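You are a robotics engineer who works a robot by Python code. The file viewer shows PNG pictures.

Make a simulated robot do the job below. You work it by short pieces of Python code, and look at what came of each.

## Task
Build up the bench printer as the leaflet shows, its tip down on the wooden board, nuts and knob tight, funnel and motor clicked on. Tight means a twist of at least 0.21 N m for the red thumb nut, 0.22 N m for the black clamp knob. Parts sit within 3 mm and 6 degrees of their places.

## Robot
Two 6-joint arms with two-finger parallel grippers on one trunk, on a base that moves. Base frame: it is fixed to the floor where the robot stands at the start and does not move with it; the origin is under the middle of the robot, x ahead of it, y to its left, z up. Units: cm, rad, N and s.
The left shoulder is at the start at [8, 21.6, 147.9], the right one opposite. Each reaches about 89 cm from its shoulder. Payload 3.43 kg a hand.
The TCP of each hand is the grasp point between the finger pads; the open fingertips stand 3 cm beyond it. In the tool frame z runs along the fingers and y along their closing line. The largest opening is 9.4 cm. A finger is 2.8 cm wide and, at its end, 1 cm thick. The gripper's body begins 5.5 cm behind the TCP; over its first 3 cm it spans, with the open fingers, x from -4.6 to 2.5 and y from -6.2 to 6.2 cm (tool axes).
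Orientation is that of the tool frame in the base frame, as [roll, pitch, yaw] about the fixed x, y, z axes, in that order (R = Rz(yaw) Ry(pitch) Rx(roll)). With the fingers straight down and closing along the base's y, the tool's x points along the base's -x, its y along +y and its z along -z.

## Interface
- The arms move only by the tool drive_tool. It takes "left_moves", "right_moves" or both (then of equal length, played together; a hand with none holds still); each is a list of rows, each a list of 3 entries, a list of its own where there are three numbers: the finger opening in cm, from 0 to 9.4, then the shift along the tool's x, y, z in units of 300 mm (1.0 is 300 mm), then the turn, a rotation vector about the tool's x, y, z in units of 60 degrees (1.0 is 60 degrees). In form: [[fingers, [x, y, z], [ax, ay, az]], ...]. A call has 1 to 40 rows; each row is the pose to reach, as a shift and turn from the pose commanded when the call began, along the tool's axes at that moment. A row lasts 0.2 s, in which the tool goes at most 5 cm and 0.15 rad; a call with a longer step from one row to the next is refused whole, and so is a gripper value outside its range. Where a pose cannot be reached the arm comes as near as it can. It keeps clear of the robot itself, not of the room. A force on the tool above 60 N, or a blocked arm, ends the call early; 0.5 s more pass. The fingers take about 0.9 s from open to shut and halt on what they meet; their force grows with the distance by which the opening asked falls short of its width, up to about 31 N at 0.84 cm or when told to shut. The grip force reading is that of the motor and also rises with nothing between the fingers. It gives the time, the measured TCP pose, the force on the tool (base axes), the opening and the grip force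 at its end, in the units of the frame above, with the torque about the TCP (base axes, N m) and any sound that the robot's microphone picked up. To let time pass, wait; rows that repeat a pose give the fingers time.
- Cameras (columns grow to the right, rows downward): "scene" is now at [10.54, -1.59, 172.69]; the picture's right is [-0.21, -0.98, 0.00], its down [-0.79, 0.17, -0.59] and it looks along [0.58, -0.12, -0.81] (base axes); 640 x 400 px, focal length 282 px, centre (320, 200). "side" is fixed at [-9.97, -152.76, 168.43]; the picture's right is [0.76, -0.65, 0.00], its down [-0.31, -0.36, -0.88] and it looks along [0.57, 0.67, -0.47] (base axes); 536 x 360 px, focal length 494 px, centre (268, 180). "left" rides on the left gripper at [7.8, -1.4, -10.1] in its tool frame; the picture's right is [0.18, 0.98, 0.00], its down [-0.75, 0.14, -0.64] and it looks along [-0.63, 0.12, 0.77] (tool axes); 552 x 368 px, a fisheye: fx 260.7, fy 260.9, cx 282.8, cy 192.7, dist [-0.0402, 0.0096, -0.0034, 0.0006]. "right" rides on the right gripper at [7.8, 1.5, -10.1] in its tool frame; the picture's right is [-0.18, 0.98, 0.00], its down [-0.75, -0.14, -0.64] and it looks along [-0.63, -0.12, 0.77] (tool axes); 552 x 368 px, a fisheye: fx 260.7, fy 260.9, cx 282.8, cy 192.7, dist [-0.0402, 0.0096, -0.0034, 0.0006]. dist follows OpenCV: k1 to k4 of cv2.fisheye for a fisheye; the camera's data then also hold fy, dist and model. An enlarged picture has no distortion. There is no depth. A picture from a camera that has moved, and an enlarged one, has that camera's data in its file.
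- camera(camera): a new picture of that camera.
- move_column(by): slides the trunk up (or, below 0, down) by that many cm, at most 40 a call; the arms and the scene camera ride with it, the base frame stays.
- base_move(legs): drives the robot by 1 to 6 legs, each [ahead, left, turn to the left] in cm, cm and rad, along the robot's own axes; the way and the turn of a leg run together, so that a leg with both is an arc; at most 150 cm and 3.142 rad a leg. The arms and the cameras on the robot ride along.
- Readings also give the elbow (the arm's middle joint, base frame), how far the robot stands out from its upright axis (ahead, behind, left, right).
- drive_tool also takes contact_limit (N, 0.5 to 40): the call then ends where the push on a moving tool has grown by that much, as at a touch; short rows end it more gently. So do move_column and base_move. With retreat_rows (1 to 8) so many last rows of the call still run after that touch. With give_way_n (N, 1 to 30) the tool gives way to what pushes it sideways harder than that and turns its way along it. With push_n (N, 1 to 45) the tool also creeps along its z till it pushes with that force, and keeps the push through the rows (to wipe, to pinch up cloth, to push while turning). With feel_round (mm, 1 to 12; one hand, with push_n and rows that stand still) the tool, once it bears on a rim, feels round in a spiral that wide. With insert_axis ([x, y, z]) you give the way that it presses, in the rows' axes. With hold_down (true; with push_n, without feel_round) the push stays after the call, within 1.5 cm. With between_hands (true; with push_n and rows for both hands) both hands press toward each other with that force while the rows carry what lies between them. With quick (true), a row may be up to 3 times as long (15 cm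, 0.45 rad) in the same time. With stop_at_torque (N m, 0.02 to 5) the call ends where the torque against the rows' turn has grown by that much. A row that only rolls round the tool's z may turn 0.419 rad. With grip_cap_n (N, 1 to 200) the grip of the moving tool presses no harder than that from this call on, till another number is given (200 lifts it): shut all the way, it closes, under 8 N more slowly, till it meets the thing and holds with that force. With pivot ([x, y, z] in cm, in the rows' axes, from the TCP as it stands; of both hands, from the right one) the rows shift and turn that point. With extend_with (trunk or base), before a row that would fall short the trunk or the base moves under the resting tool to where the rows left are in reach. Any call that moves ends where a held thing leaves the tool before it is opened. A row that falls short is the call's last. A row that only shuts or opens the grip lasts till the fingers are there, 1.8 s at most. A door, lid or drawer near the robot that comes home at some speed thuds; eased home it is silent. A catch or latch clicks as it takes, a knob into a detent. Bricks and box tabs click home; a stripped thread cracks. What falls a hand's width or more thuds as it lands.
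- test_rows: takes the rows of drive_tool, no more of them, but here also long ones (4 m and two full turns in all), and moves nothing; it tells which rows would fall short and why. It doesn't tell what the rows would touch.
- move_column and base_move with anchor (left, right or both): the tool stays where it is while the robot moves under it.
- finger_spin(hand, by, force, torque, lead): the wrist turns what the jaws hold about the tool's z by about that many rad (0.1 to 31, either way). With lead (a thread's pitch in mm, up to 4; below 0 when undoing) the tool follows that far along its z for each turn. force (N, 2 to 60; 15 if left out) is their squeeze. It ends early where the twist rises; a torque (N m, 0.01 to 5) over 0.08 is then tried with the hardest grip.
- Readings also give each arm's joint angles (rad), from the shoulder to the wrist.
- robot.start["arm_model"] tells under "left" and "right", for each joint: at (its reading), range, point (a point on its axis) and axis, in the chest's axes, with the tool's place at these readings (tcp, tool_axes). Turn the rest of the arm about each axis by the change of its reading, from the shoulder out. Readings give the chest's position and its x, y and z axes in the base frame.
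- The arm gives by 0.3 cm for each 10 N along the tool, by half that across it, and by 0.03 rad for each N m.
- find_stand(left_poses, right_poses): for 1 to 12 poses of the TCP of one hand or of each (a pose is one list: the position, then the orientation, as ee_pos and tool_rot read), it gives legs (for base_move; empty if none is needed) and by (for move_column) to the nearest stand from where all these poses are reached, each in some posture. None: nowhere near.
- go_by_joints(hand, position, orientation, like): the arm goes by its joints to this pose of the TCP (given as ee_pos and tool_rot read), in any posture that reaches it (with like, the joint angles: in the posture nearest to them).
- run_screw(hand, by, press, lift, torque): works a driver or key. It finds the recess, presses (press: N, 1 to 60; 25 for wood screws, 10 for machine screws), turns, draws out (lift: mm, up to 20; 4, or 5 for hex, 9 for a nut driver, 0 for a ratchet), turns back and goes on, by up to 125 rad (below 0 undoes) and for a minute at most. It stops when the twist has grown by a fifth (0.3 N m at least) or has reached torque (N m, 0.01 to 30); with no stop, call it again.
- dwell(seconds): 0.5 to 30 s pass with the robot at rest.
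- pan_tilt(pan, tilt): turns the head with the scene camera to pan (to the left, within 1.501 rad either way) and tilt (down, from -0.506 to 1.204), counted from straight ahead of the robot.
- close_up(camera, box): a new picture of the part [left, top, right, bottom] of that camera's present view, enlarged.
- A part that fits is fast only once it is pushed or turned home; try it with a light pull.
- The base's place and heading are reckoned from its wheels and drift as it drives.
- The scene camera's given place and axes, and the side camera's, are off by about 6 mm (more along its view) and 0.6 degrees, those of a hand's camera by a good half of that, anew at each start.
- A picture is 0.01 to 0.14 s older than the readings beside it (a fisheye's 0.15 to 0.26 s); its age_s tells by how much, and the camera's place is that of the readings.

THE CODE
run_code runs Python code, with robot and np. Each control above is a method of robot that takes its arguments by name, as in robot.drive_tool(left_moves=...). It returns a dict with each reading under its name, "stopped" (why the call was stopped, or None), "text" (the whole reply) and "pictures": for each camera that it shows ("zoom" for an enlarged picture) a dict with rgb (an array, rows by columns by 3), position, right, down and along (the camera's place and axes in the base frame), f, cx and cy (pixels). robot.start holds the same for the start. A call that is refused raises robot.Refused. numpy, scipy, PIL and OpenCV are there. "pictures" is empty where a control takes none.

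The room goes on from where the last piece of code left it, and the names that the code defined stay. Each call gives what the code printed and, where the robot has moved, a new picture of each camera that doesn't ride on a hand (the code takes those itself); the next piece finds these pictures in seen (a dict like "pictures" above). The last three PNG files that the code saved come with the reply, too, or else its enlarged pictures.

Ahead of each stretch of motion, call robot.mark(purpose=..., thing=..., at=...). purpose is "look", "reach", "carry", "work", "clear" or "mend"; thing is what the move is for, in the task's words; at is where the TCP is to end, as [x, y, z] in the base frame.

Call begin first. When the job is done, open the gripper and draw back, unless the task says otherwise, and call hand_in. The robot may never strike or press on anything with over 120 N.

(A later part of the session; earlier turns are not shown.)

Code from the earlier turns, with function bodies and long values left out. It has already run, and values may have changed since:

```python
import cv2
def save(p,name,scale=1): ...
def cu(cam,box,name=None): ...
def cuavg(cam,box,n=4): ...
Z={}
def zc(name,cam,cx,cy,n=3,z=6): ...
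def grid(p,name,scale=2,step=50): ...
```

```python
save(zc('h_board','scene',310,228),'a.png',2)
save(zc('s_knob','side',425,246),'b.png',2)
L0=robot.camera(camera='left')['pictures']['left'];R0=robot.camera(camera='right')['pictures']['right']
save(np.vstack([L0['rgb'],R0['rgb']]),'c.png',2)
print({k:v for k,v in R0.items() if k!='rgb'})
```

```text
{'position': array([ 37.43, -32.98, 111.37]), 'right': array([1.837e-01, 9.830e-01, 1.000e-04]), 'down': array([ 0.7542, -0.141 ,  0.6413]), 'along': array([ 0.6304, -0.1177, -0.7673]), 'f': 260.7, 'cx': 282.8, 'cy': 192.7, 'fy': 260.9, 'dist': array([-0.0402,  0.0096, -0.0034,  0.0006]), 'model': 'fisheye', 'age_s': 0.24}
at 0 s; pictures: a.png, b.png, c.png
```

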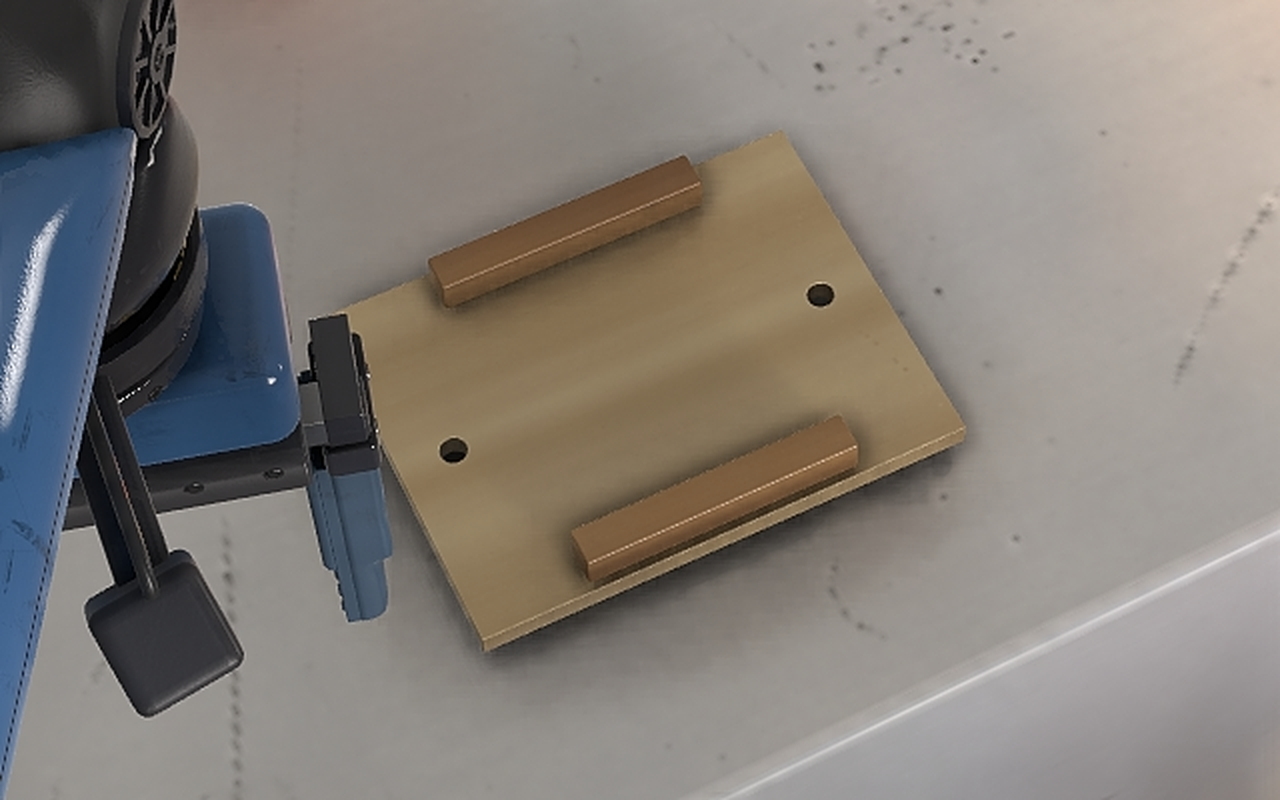

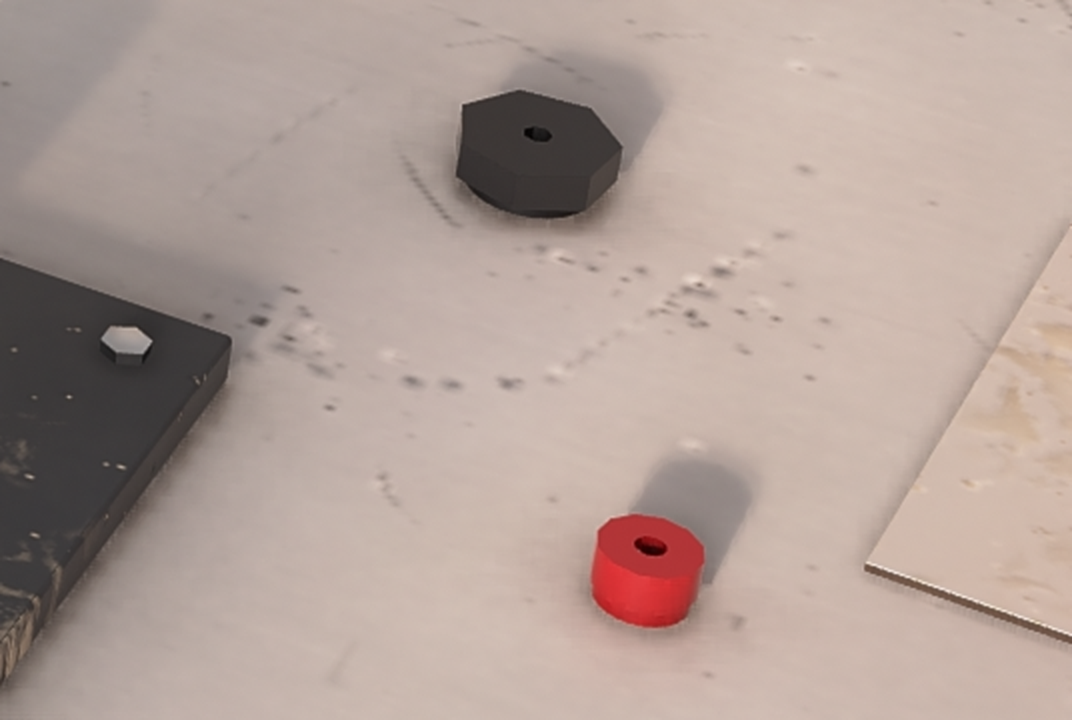

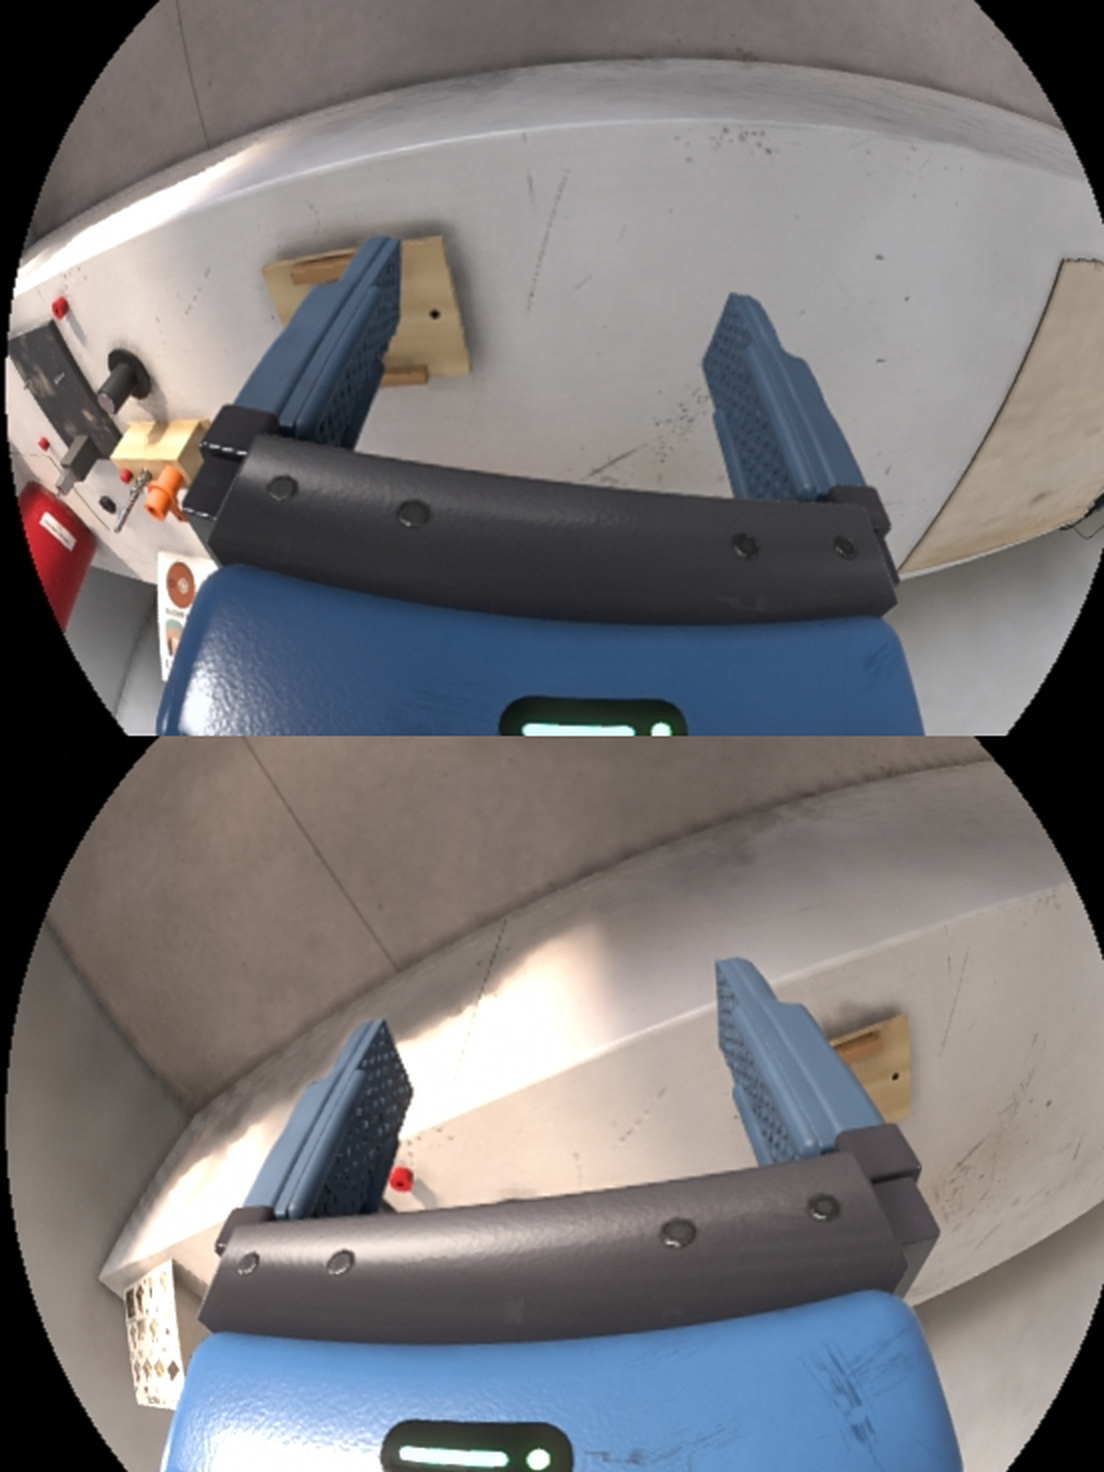

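```python
from scipy.spatial.transform import Rotation as Rot, Slerp
from scipy.optimize import least_squares
np.set_printoptions(precision=3,suppress=True,linewidth=150)
for k in Z: Z[k]['cam']='side' if k.startswith('s_') else 'scene'
Z['L0']=L0;Z['R0']=R0;L0['cam']='left';R0['cam']='right'
CAL={c:np.zeros(6) for c in ['scene','side','left','right']}
def campose(p,cal=None):
    cal=CAL if cal is None else cal
    if '_R' not in p:
        M=np.array([p['right'],p['down'],p['along']]).T
        U,_,Vt=np.linalg.svd(M); p['_R']=U@Vt
    c=cal[p['cam']]
    R=p['_R']
    return np.array(p['position'])+R@c[:3], R@Rot.from_rotvec(c[3:]).as_matrix()
def proj(p,X,cal=None):
    t,R=campose(p,cal); X=np.asarray(X,float); Y=(X-t)@R
    if p.get('model')=='fisheye' and 'dist' in p:
        r=np.hypot(Y[...,0],Y[...,1]); th=np.arctan2(r,Y[...,2]); k=p['dist']
        td=th*(1+k[0]*th**2+k[1]*th**4+k[2]*th**6+k[3]*th**8)
        return np.stack([p['f']*td*Y[...,0]/r+p['cx'],p['fy']*td*Y[...,1]/r+p['cy']],-1)
    return np.stack([p['f']*Y[...,0]/Y[...,2]+p['cx'],p.get('fy',p['f'])*Y[...,1]/Y[...,2]+p['cy']],-1)
def ray(p,u,v,cal=None):
    t,R=campose(p,cal)
    x=(u-p['cx'])/p['f'];y=(v-p['cy'])/p.get('fy',p['f'])
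    if p.get('model')=='fisheye' and 'dist' in p:
        td=np.hypot(x,y);k=p['dist'];th=td
        for i in range(20): th=td/(1+k[0]*th**2+k[1]*th**4+k[2]*th**6+k[3]*th**8)
        d=np.array([np.sin(th)*x/td,np.sin(th)*y/td,np.cos(th)])
    else: d=np.array([x,y,1.]); d/=np.linalg.norm(d)
    return t,R@d
def onz(name,u,v,z,s=2):
    t,d=ray(Z[name],u/s,v/s); return t+d*(z-t[2])/d[2]
def tri(obs,s=2):
    A=np.zeros((3,3));b=np.zeros(3);rs=[]
    for n,u,v in obs:
        t,d=ray(Z[n],u/s,v/s);P=np.eye(3)-np.outer(d,d);A+=P;b+=P@t;rs.append((t,P))
    X=np.linalg.solve(A,b)
    return X,max(np.linalg.norm(P@(X-t)) for t,P in rs)
F={
'studL_top':[('s_base2',244,127),('h_base',592,686)],
'studL_bot':[('s_base2',240,197),('h_base',578,724)],
'studR_top':[('s_base2',727,307),('h_base',868,565)],
'studR_bot':[('s_base2',720,379),('h_base',850,603)],
'base_FR':[('s_base2',724,617),('h_base',1072,709)],
'base_BL':[('s_base',401,194),('h_base',212,459)],
'base_BR':[('s_knob',232,339),('h_base',618,296)],
'boltL':[('s_base',431,239),('h_base',289,468)],
'boltR':[('s_base',1001,434),('h_base',619,336)],
'sh_FL':[('s_base',607,184),('h_base',512,355)],
'sh_FR':[('s_base',748,229),('h_base',595,322)],
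'pb_FL':[('s_base',585,382),('h_base',471,477)],
'sp_FL':[('s_base',665,57),('h_base',542,259)],
'sp_FR':[('s_base',740,82),('h_base',587,241)],
'knob':[('s_knob',538,133),('h_base',481,80)],
'nutB':[('s_knob',650,545),('h_base',892,244)],
'nutA':[('s_mot',528,563),('R0',401,1182-736)],
'mat':[('s_knob',865,565),('h_base',889,180)],
'barrel':[('s_rack',425,160),('h_rack',540,250)],
'tabhole':[('s_rack',498,178),('h_rack',470,230)],
'auger':[('s_rack',618,101),('h_rack',702,116)],
'pin':[('s_rack',756,412),('h_rack',773,246)],
'rack_FL':[('s_rack',287,361),('h_rack',496,447)],
'rack_FR':[('s_rack',779,524),('h_rack',863,301)],
'rack_BR':[('s_rack',876,436),('h_rack',775,208)],
'rackfoot_FL':[('s_rack',247,547),('h_rack',444,585)],
'motor':[('s_mot',512,89),('h_rack',829,541)],
'armring':[('s_fun',712,499),('h_arm',962,436)],
'armpin':[('s_fun',778,448),('h_arm',906,370)],
'armsq_BL':[('s_fun',909,277),('h_arm',695,196)],
'armsq_BR':[('s_fun',1030,308),('h_arm',796,152)],
'armsq_FR':[('s_fun',962,364),('h_arm',855,221)],
'armsq_FL':[('s_fun',837,331),('h_arm',751,265)],
'funnel':[('s_fun',249,150),('h_arm',349,478)],
'tile_FL':[('s_fun',543,139),('h_arm',248,303)],
'bd_hL':[('s_board',372,288),('h_board',454,450)],
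'bd_hR':[('s_board',698,416),('h_board',820,294)],
'bd_FL':[('s_board',173,363),('h_board',484,641)],
'bd_FR':[('s_board',596,537),('h_board',966,428)],
'bd_BR':[('s_board',892,342),('h_board',782,129)],
'r1_FR':[('s_board',500,453),('h_board',858,446)],
'r1_FL':[('s_board',266,358),('h_board',588,564)],
'r1_BR':[('s_board',530,434),('h_board',839,415)],
'r1_BL':[('s_board',296,340),('h_board',571,531)],
'r2_FR':[('s_board',761,289),('h_board',702,182)],
'r2_FL':[('s_board',530,203),('h_board',443,288)],
'r2_BR':[('s_board',787,272),('h_board',686,155)],
'r2_BL':[('s_board',556,186),('h_board',428,260)],
}
for k,o in F.items():
    X,e=tri(o); print(k,X,round(e,2))
```

```text
studL_top [ 87.425 -66.271  73.57 ] 0.74
studL_bot [ 87.372 -66.343  71.335] 0.73
studR_top [ 91.1   -79.754  73.671] 0.73
studR_bot [ 91.084 -79.814  71.419] 0.72
base_FR [ 83.977 -85.821  71.437] 0.73
base_BL [104.603 -57.431  71.101] 0.76
base_BR [110.407 -78.437  71.16 ] 0.75
boltL [102.906 -60.107  71.633] 0.73
boltR [107.448 -76.966  71.766] 0.75
sh_FL [101.218 -67.547  78.028] 0.66
sh_FR [102.284 -71.592  78.113] 0.68
pb_FL [101.051 -67.542  71.404] 0.74
sp_FL [102.379 -68.183  81.974] 0.65
sp_FR [102.946 -70.34   81.995] 0.63
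knob [125.314 -78.221  71.378] 0.8
nutB [110.649 -91.484  71.564] 0.74
nutA [ 76.33  -59.828  71.209] 0.27
mat [116.176 -94.713  70.041] 0.73
barrel [ 95.812 -39.506  83.373] 0.64
tabhole [ 99.964 -38.316  80.738] 0.69
auger [ 97.551 -45.763  87.284] 0.65
pin [ 98.808 -50.622  78.5  ] 0.69
rack_FL [ 92.164 -37.469  76.913] 0.66
rack_FR [ 96.552 -53.827  77.07 ] 0.73
rack_BR [102.278 -52.217  77.01 ] 0.73
rackfoot_FL [ 91.746 -36.05   69.698] 0.76
motor [ 85.478 -48.506  76.428] 0.67
armring [ 98.756 -22.478  73.268] 0.76
armpin [102.824 -21.071  73.134] 0.76
armsq_BL [114.563 -14.476  73.033] 0.82
armsq_BR [116.126 -19.103  73.132] 0.78
armsq_FR [111.462 -20.72   73.197] 0.75
armsq_FL [109.884 -16.02   73.148] 0.75
funnel [97.651  1.375 77.567] 0.75
tile_FL [113.29    4.581  71.902] 0.78
bd_hL [69.935 -3.318 71.463] 0.78
bd_hR [ 73.43  -16.972  71.575] 0.77
bd_FL [62.666 -3.189 71.401] 0.83
bd_FR [ 67.155 -20.737  71.532] 0.82
bd_BR [ 80.718 -17.162  71.512] 0.76
r1_FR [ 66.446 -16.721  72.912] 0.8
r1_FL [63.996 -6.983 72.803] 0.81
r1_BR [ 67.758 -16.358  72.895] 0.79
r1_BL [65.295 -6.641 72.812] 0.78
r2_FR [ 78.146 -13.671  72.871] 0.78
r2_FL [75.694 -3.917 72.747] 0.78
r2_BR [ 79.395 -13.334  72.884] 0.77
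r2_BL [76.927 -3.575 72.79 ] 0.78
at 0 s; pictures: none, as the robot has not moved
```

```python
def zc(name,cam,cx,cy,n=3,z=6):
    W,H={'scene':(640,400),'side':(536,360),'left':(552,368),'right':(552,368)}[cam]
    w,h=W/z,H/z
    cx=min(max(cx,w/2),W-w/2);cy=min(max(cy,h/2),H-h/2)
    Z[name]=cuavg(cam,[cx-w/2,cy-h/2,cx+w/2,cy+h/2],n); Z[name]['cam']=cam; Z[name]['stand']=STAND; Z[name]['state']=dict(S)
    return Z[name]
STAND=0
S={k:v for k,v in robot.start.items() if k not in('pictures','arm_model','text')}
for k in Z: Z[k]['stand']=0; Z[k]['state']=dict(S)
def full(name,cam,n=3):
    ps=[robot.camera(camera=cam)['pictures'][cam] for i in range(n)]
    q=dict(ps[0]); q['rgb']=np.mean([p['rgb'].astype(float) for p in ps],0).round().astype(np.uint8)
    q['cam']=cam;q['stand']=STAND;q['state']=dict(S);Z[name]=q;return q
full('h0','scene');full('s0','side')
save(zc('h_rb','scene',325,370,z=3),'a.png',1.5)
save(zc('s_rb','side',60,300,z=3),'b.png',1.5)
save(Z['s0'],'c.png',2)
th=np.arctan2(107.448-102.906,76.966-60.107);print(np.degrees(th))
U=np.array([np.cos(th),np.sin(th),0]);V=np.array([-np.sin(th),np.cos(th),0])
for uv in [(720,790),(1275,535)]:
    X=onz('h_board',*uv,69.6);print(X,X@U,X@V)
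for z in (10,20,30,40): print(onz('h0',325,371,z,1))
```

```text
15.078116104517635
[55.774 -9.778 69.6  ] 51.31019262144593 -23.95013714285005
[ 61.024 -30.256  69.6  ] 51.0528089898913 -45.08853540340647
[23.596 -6.873 10.   ]
[22.793 -6.548 20.   ]
[21.991 -6.223 30.   ]
[21.188 -5.899 40.   ]
at 0 s; pictures: a.png, b.png, c.png
```

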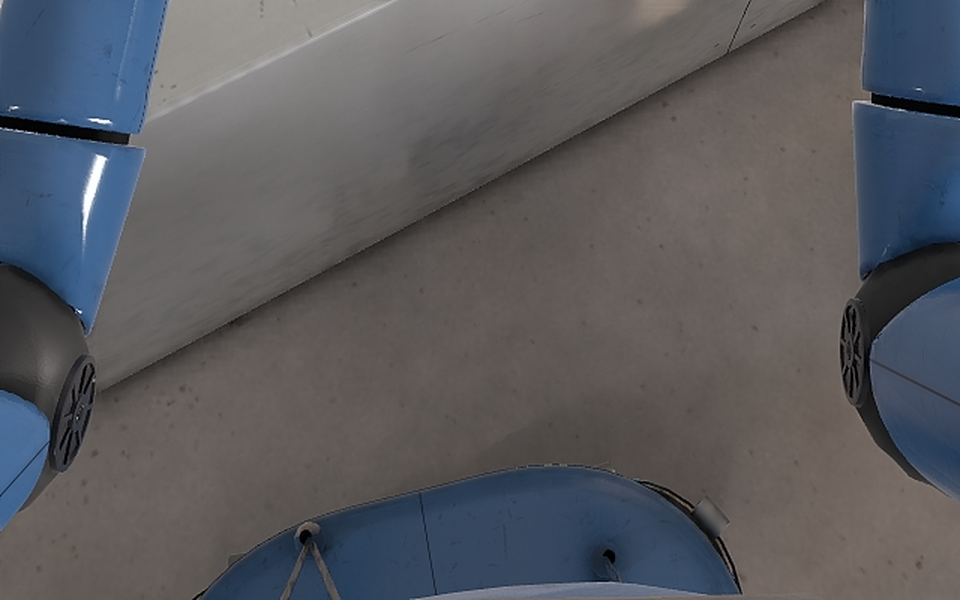

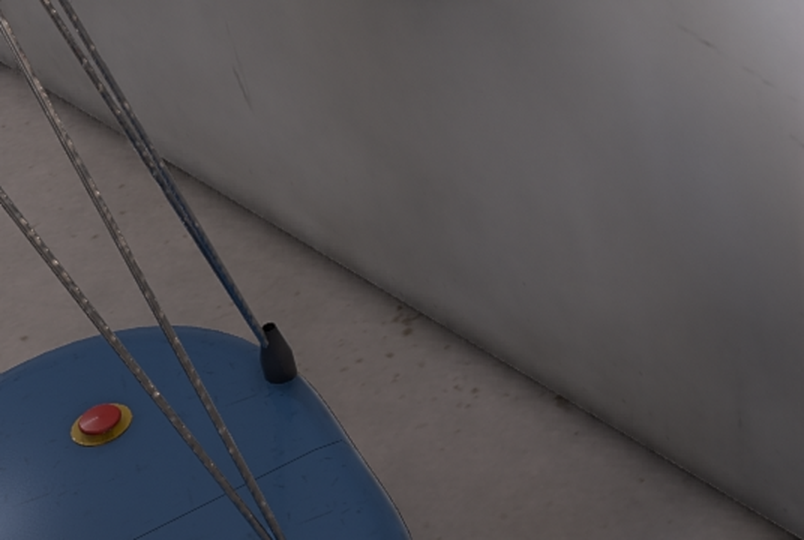

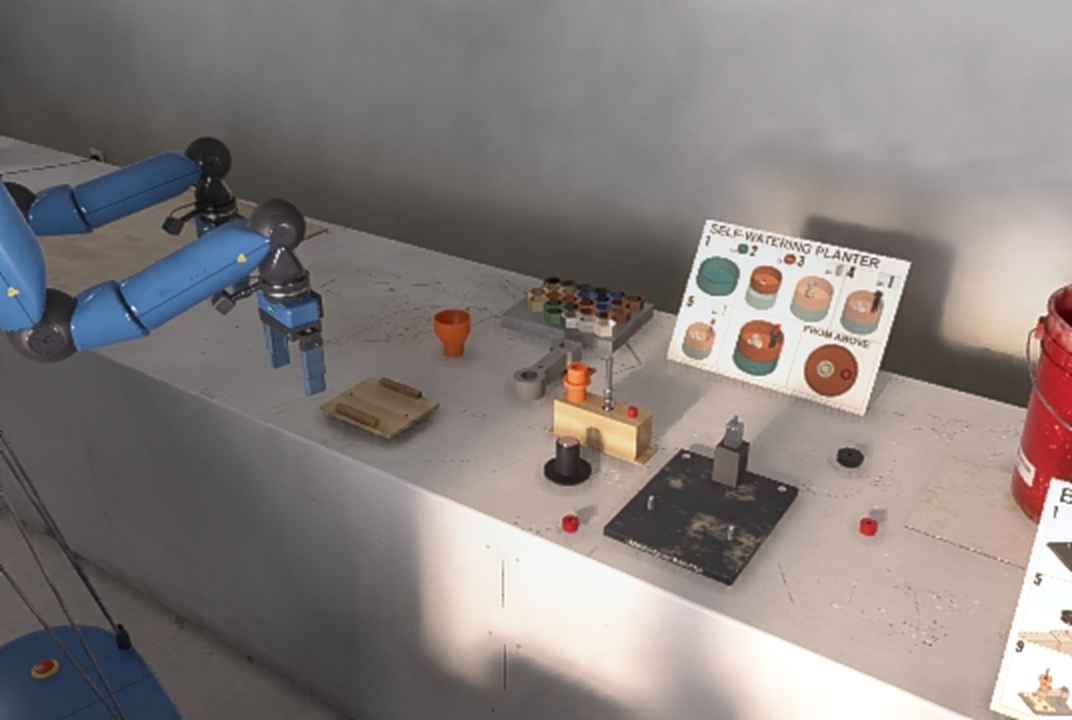

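```python
save(zc('l_board','left',190,155,z=4),'a.png',2)
save(zc('l_rack','left',60,205,z=3),'b.png',2)
save(zc('r_board','right',430,165,z=4),'c.png',2)
zc('r_nut','right',190,195,z=3)
for k in ['l_board','l_rack']: print({a:b for a,b in Z[k].items() if a not in('rgb','state')})
for uv in [(560,464),(620,472),(690,515),(725,520),(420,492),(300,523),(232,556),(740,595),(190,598)]:
    print(uv,onz('h_rb',*uv,25,1.5),onz('h_rb',*uv,8,1.5))
for uv in [(105,388),(815,2)]:
    X=onz('h_rb',*uv,0,1.5);print(X,X@U)
```

```text
{'position': array([ 45.22,   3.87, 109.95]), 'right': array([-0.183,  0.983, -0.001]), 'down': array([0.753, 0.141, 0.643]), 'along': array([ 0.632,  0.117, -0.766]), 'f': 818.3, 'cx': 626.8, 'cy': 422.5, 'age_s': 0.183, 'cam': 'left', 'stand': 0}
{'position': array([ 45.22,   3.87, 109.95]), 'right': array([-0.183,  0.983, -0.001]), 'down': array([0.753, 0.141, 0.643]), 'along': array([ 0.632,  0.117, -0.766]), 'f': 128.7, 'cx': 275.8, 'cy': 275.8, 'age_s': 0.183, 'cam': 'left', 'stand': 0}
(560, 464) [ 21.212 -14.339  25.   ] [ 22.44  -15.807   8.   ]
(620, 472) [ 19.311 -20.033  25.   ] [ 20.32  -22.156   8.   ]
(690, 515) [ 14.408 -25.749  25.   ] [ 14.853 -28.53    8.   ]
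(725, 520) [ 13.306 -28.979  25.   ] [ 13.624 -32.131   8.   ]
(420, 492) [21.759 -0.154 25.   ] [23.05   0.012  8.   ]
(300, 523) [21.644 11.835 25.   ] [22.922 13.38   8.   ]
(232, 556) [20.336 18.629 25.   ] [21.463 20.956  8.   ]
(740, 595) [  7.287 -28.407  25.   ] [  6.913 -31.494   8.   ]
(190, 598) [17.845 22.881 25.   ] [18.685 25.698  8.   ]
[42.001 35.339  0.   ] 49.74819481559811
[ 70.805 -66.824   0.   ] 50.983548326309084
at 0 s; pictures: a.png, b.png, c.png
```

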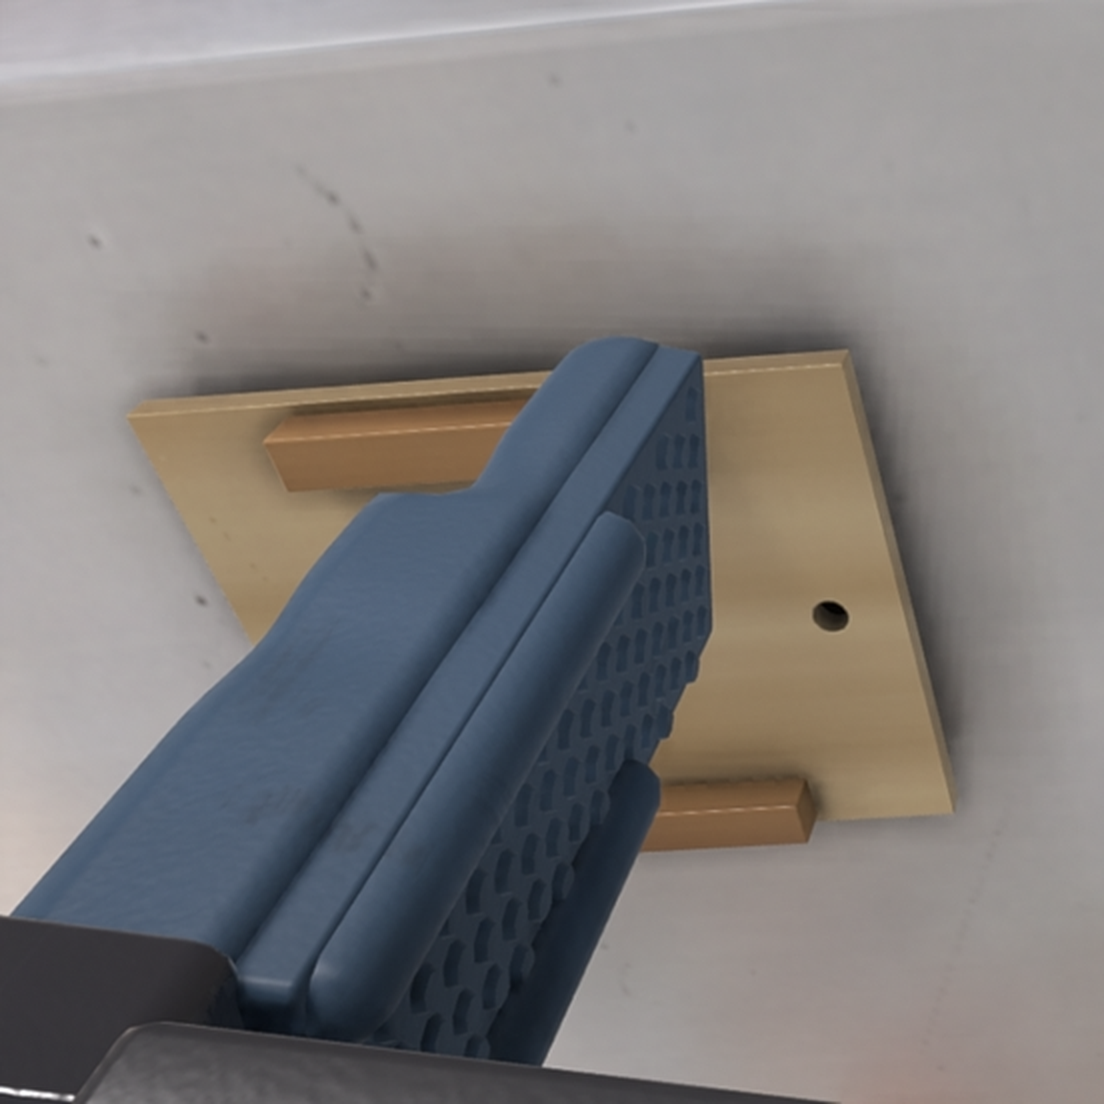

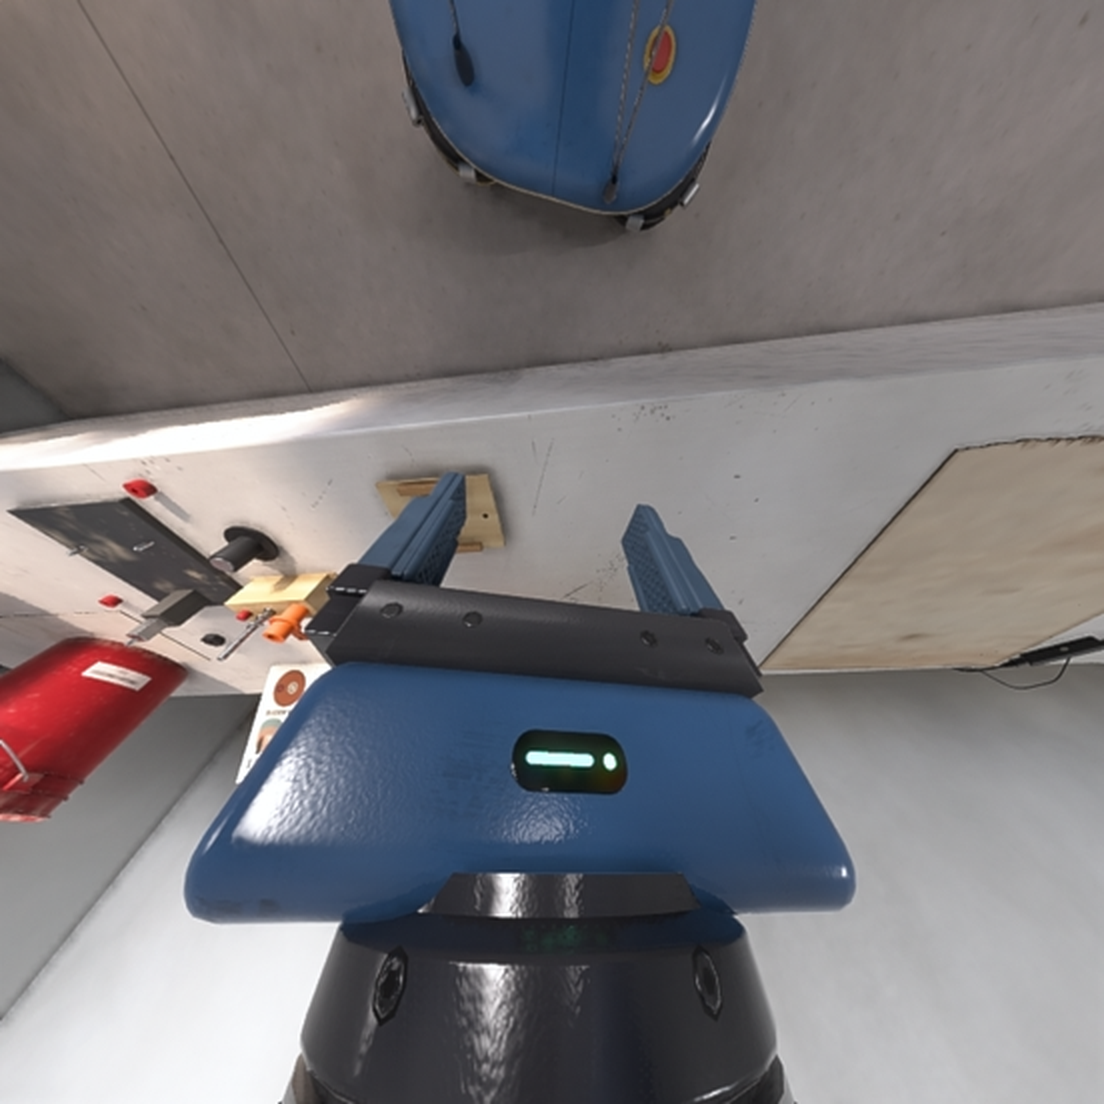

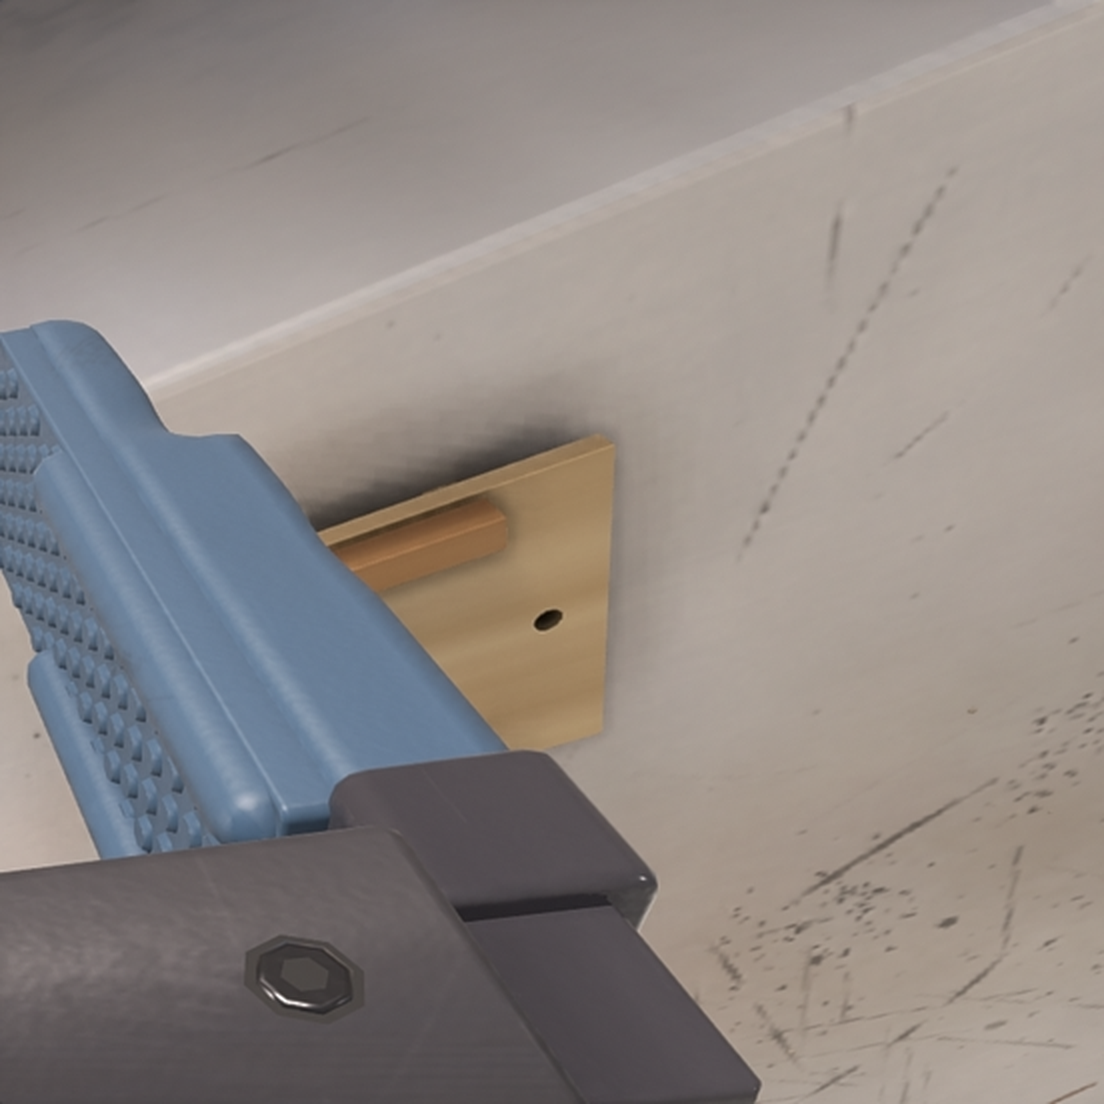

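```python
save(zc('s_rg','side',146,172),'a.png',2)
save(zc('h_rg','scene',405,228),'b.png',2)
save(Z['r_nut'],'c.png',2)
```

```text
at 0 s; pictures: a.png, b.png, c.png
```

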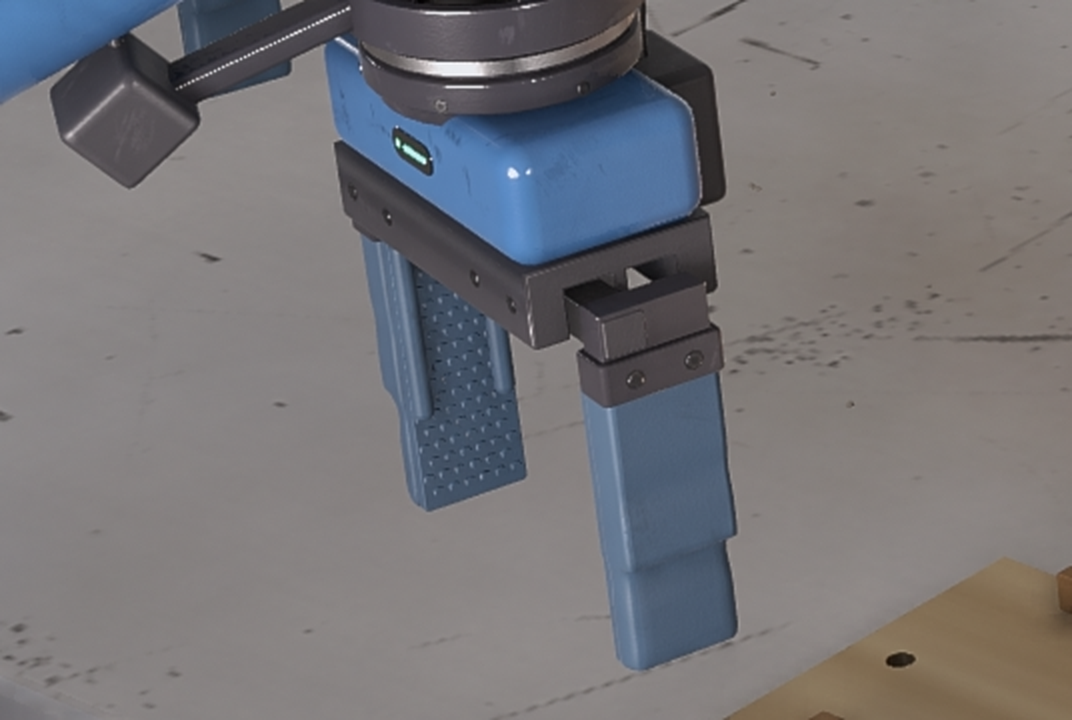

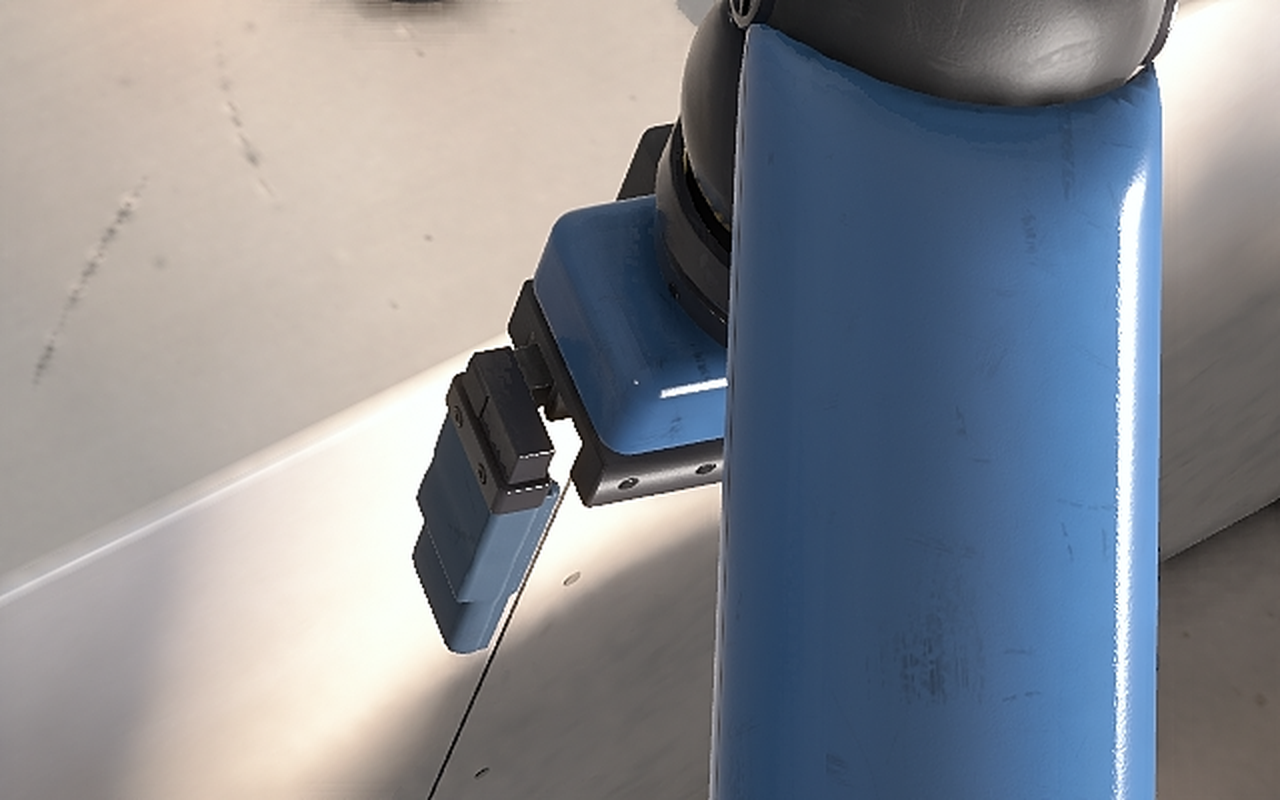

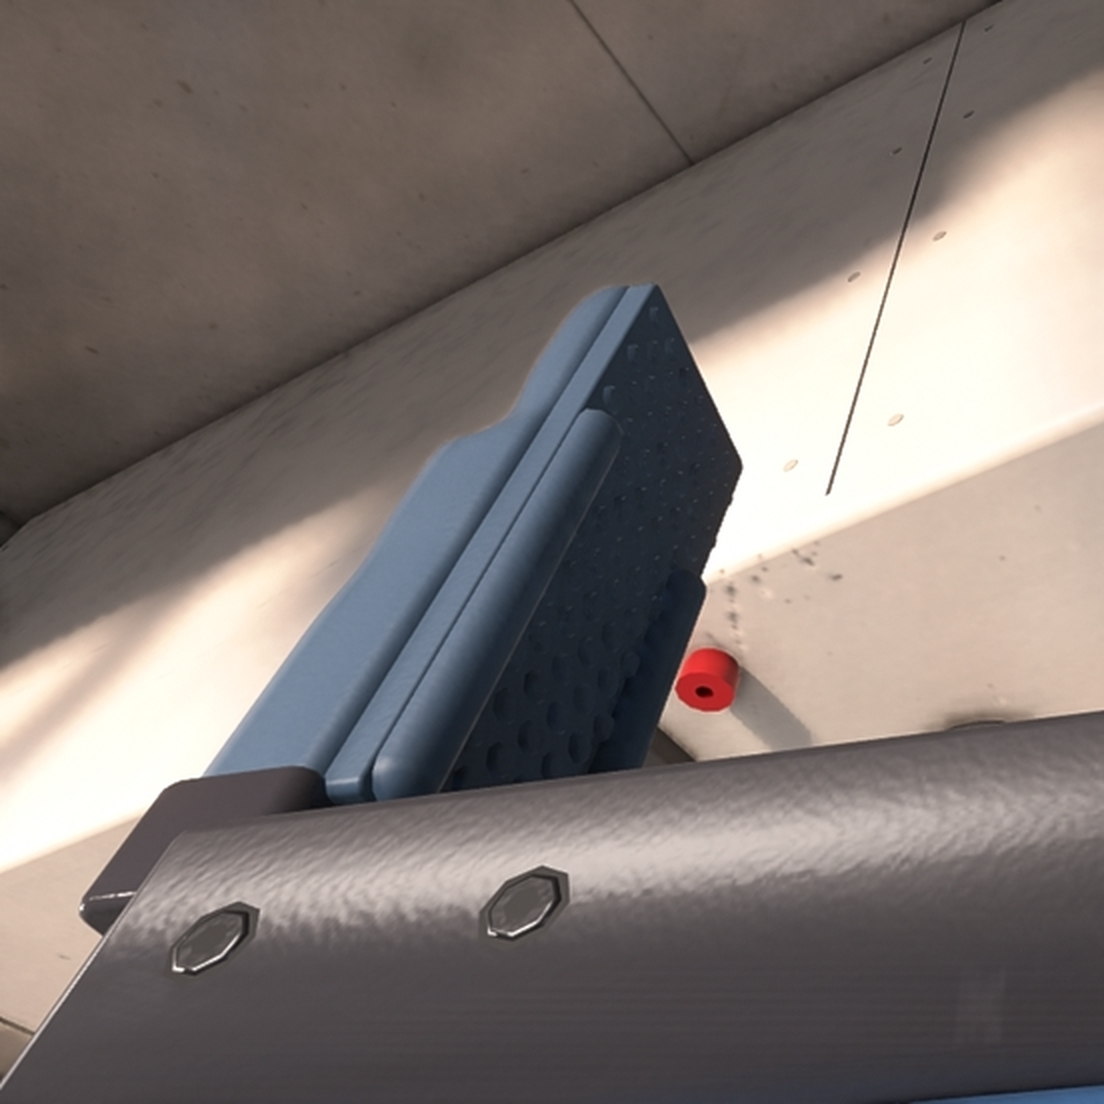

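```python
def add(name,**kw):
    for k,uv in kw.items():
        F[k]=[o for o in F.get(k,[]) if o[0]!=name]+[(name,uv[0],uv[1])]
F['nutA']=[('s_mot',528,563),('r_nut',704,691)]
add('l_board',bd_FR=(128,416),bd_FL=(841,365),bd_hL=(830,616),r1_FR=(264,442),r1_BR=(287,491),r2_FL=(796,806),r2_BL=(808,842),bd_BL=(953,814),spot1=(95,241),spot2=(201,337),spot3=(201,600),spot4=(554,78))
add('h_board',spot1=(1016,538),spot2=(944,497),spot3=(938,291),spot4=(722,758))
add('r_board',bd_FL=(614,445),bd_hL=(548,619),bd_BL=(602,733),r1_FL=(505,519))
add('s_board',spot1=(525,653),spot2=(546,600),spot3=(804,529),bd_BL=(476,185))
# tool marks: (picture, hand, mark, u, v)
TM=[('r_nut','right','s-1',211,940),('r_nut','right','s-2',525,904),('r_nut','right','t+-',655,285),('r_nut','right','t--',743,466),
('r_board','right','s+1',305,977),('R0','right','s+2',678,1232-736),('R0','right','s-1',247,1262-736),('R0','right','s+1',823,1207-736),
('L0','left','s-1',283,488),('L0','left','s-2',413,513),('L0','left','s+2',745,547),('L0','left','s+1',845,547),
('s_rg','right','s+1',353,191),('s_rg','right','s+2',387,216),('s_rg','right','s-2',474,278),('s_rg','right','s-1',511,304),('s_rg','right','t++',428,511),('s_rg','right','t-+',526,476),
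('h_rg','right','s+1',628,483),('h_rg','right','s+2',706,468),('h_board','left','s-1',273,473),('h_board','left','s-2',195,487),
('l_board','left','t+-',702,353),('l_board','left','t--',712,632)]
def rpy(r): return Rot.from_euler('xyz',r).as_matrix()
def tool(st,hand): return np.array(st[hand+'_ee_pos'],float),rpy(st[hand+'_tool_rot'])
G=np.array([2.4,4.2,2.4,-6.4,1.35,3.0,0.0])  # xs,y1,y2,zs, tip x, tip z, pad offset
def mark_pt(m,w,G):
    if m[0]=='s': return np.array([G[0],(1 if m[1]=='+' else -1)*G[int(m[2])],G[3]])
    return np.array([(1 if m[1]=='+' else -1)*G[4],(1 if m[2]=='+' else -1)*(w/2+G[6]),G[5]])
zc('l_f','left',365,165,z=5);zc('r_f','right',365,135,z=5)
save(Z['l_f'],'a.png',2);save(Z['r_f'],'b.png',2)
save(zc('l_rack','left',80,215,z=6),'c.png',2);print(Z['l_rack']['f'])
```

```text
643.1
at 0 s; pictures: a.png, b.png, c.png
```

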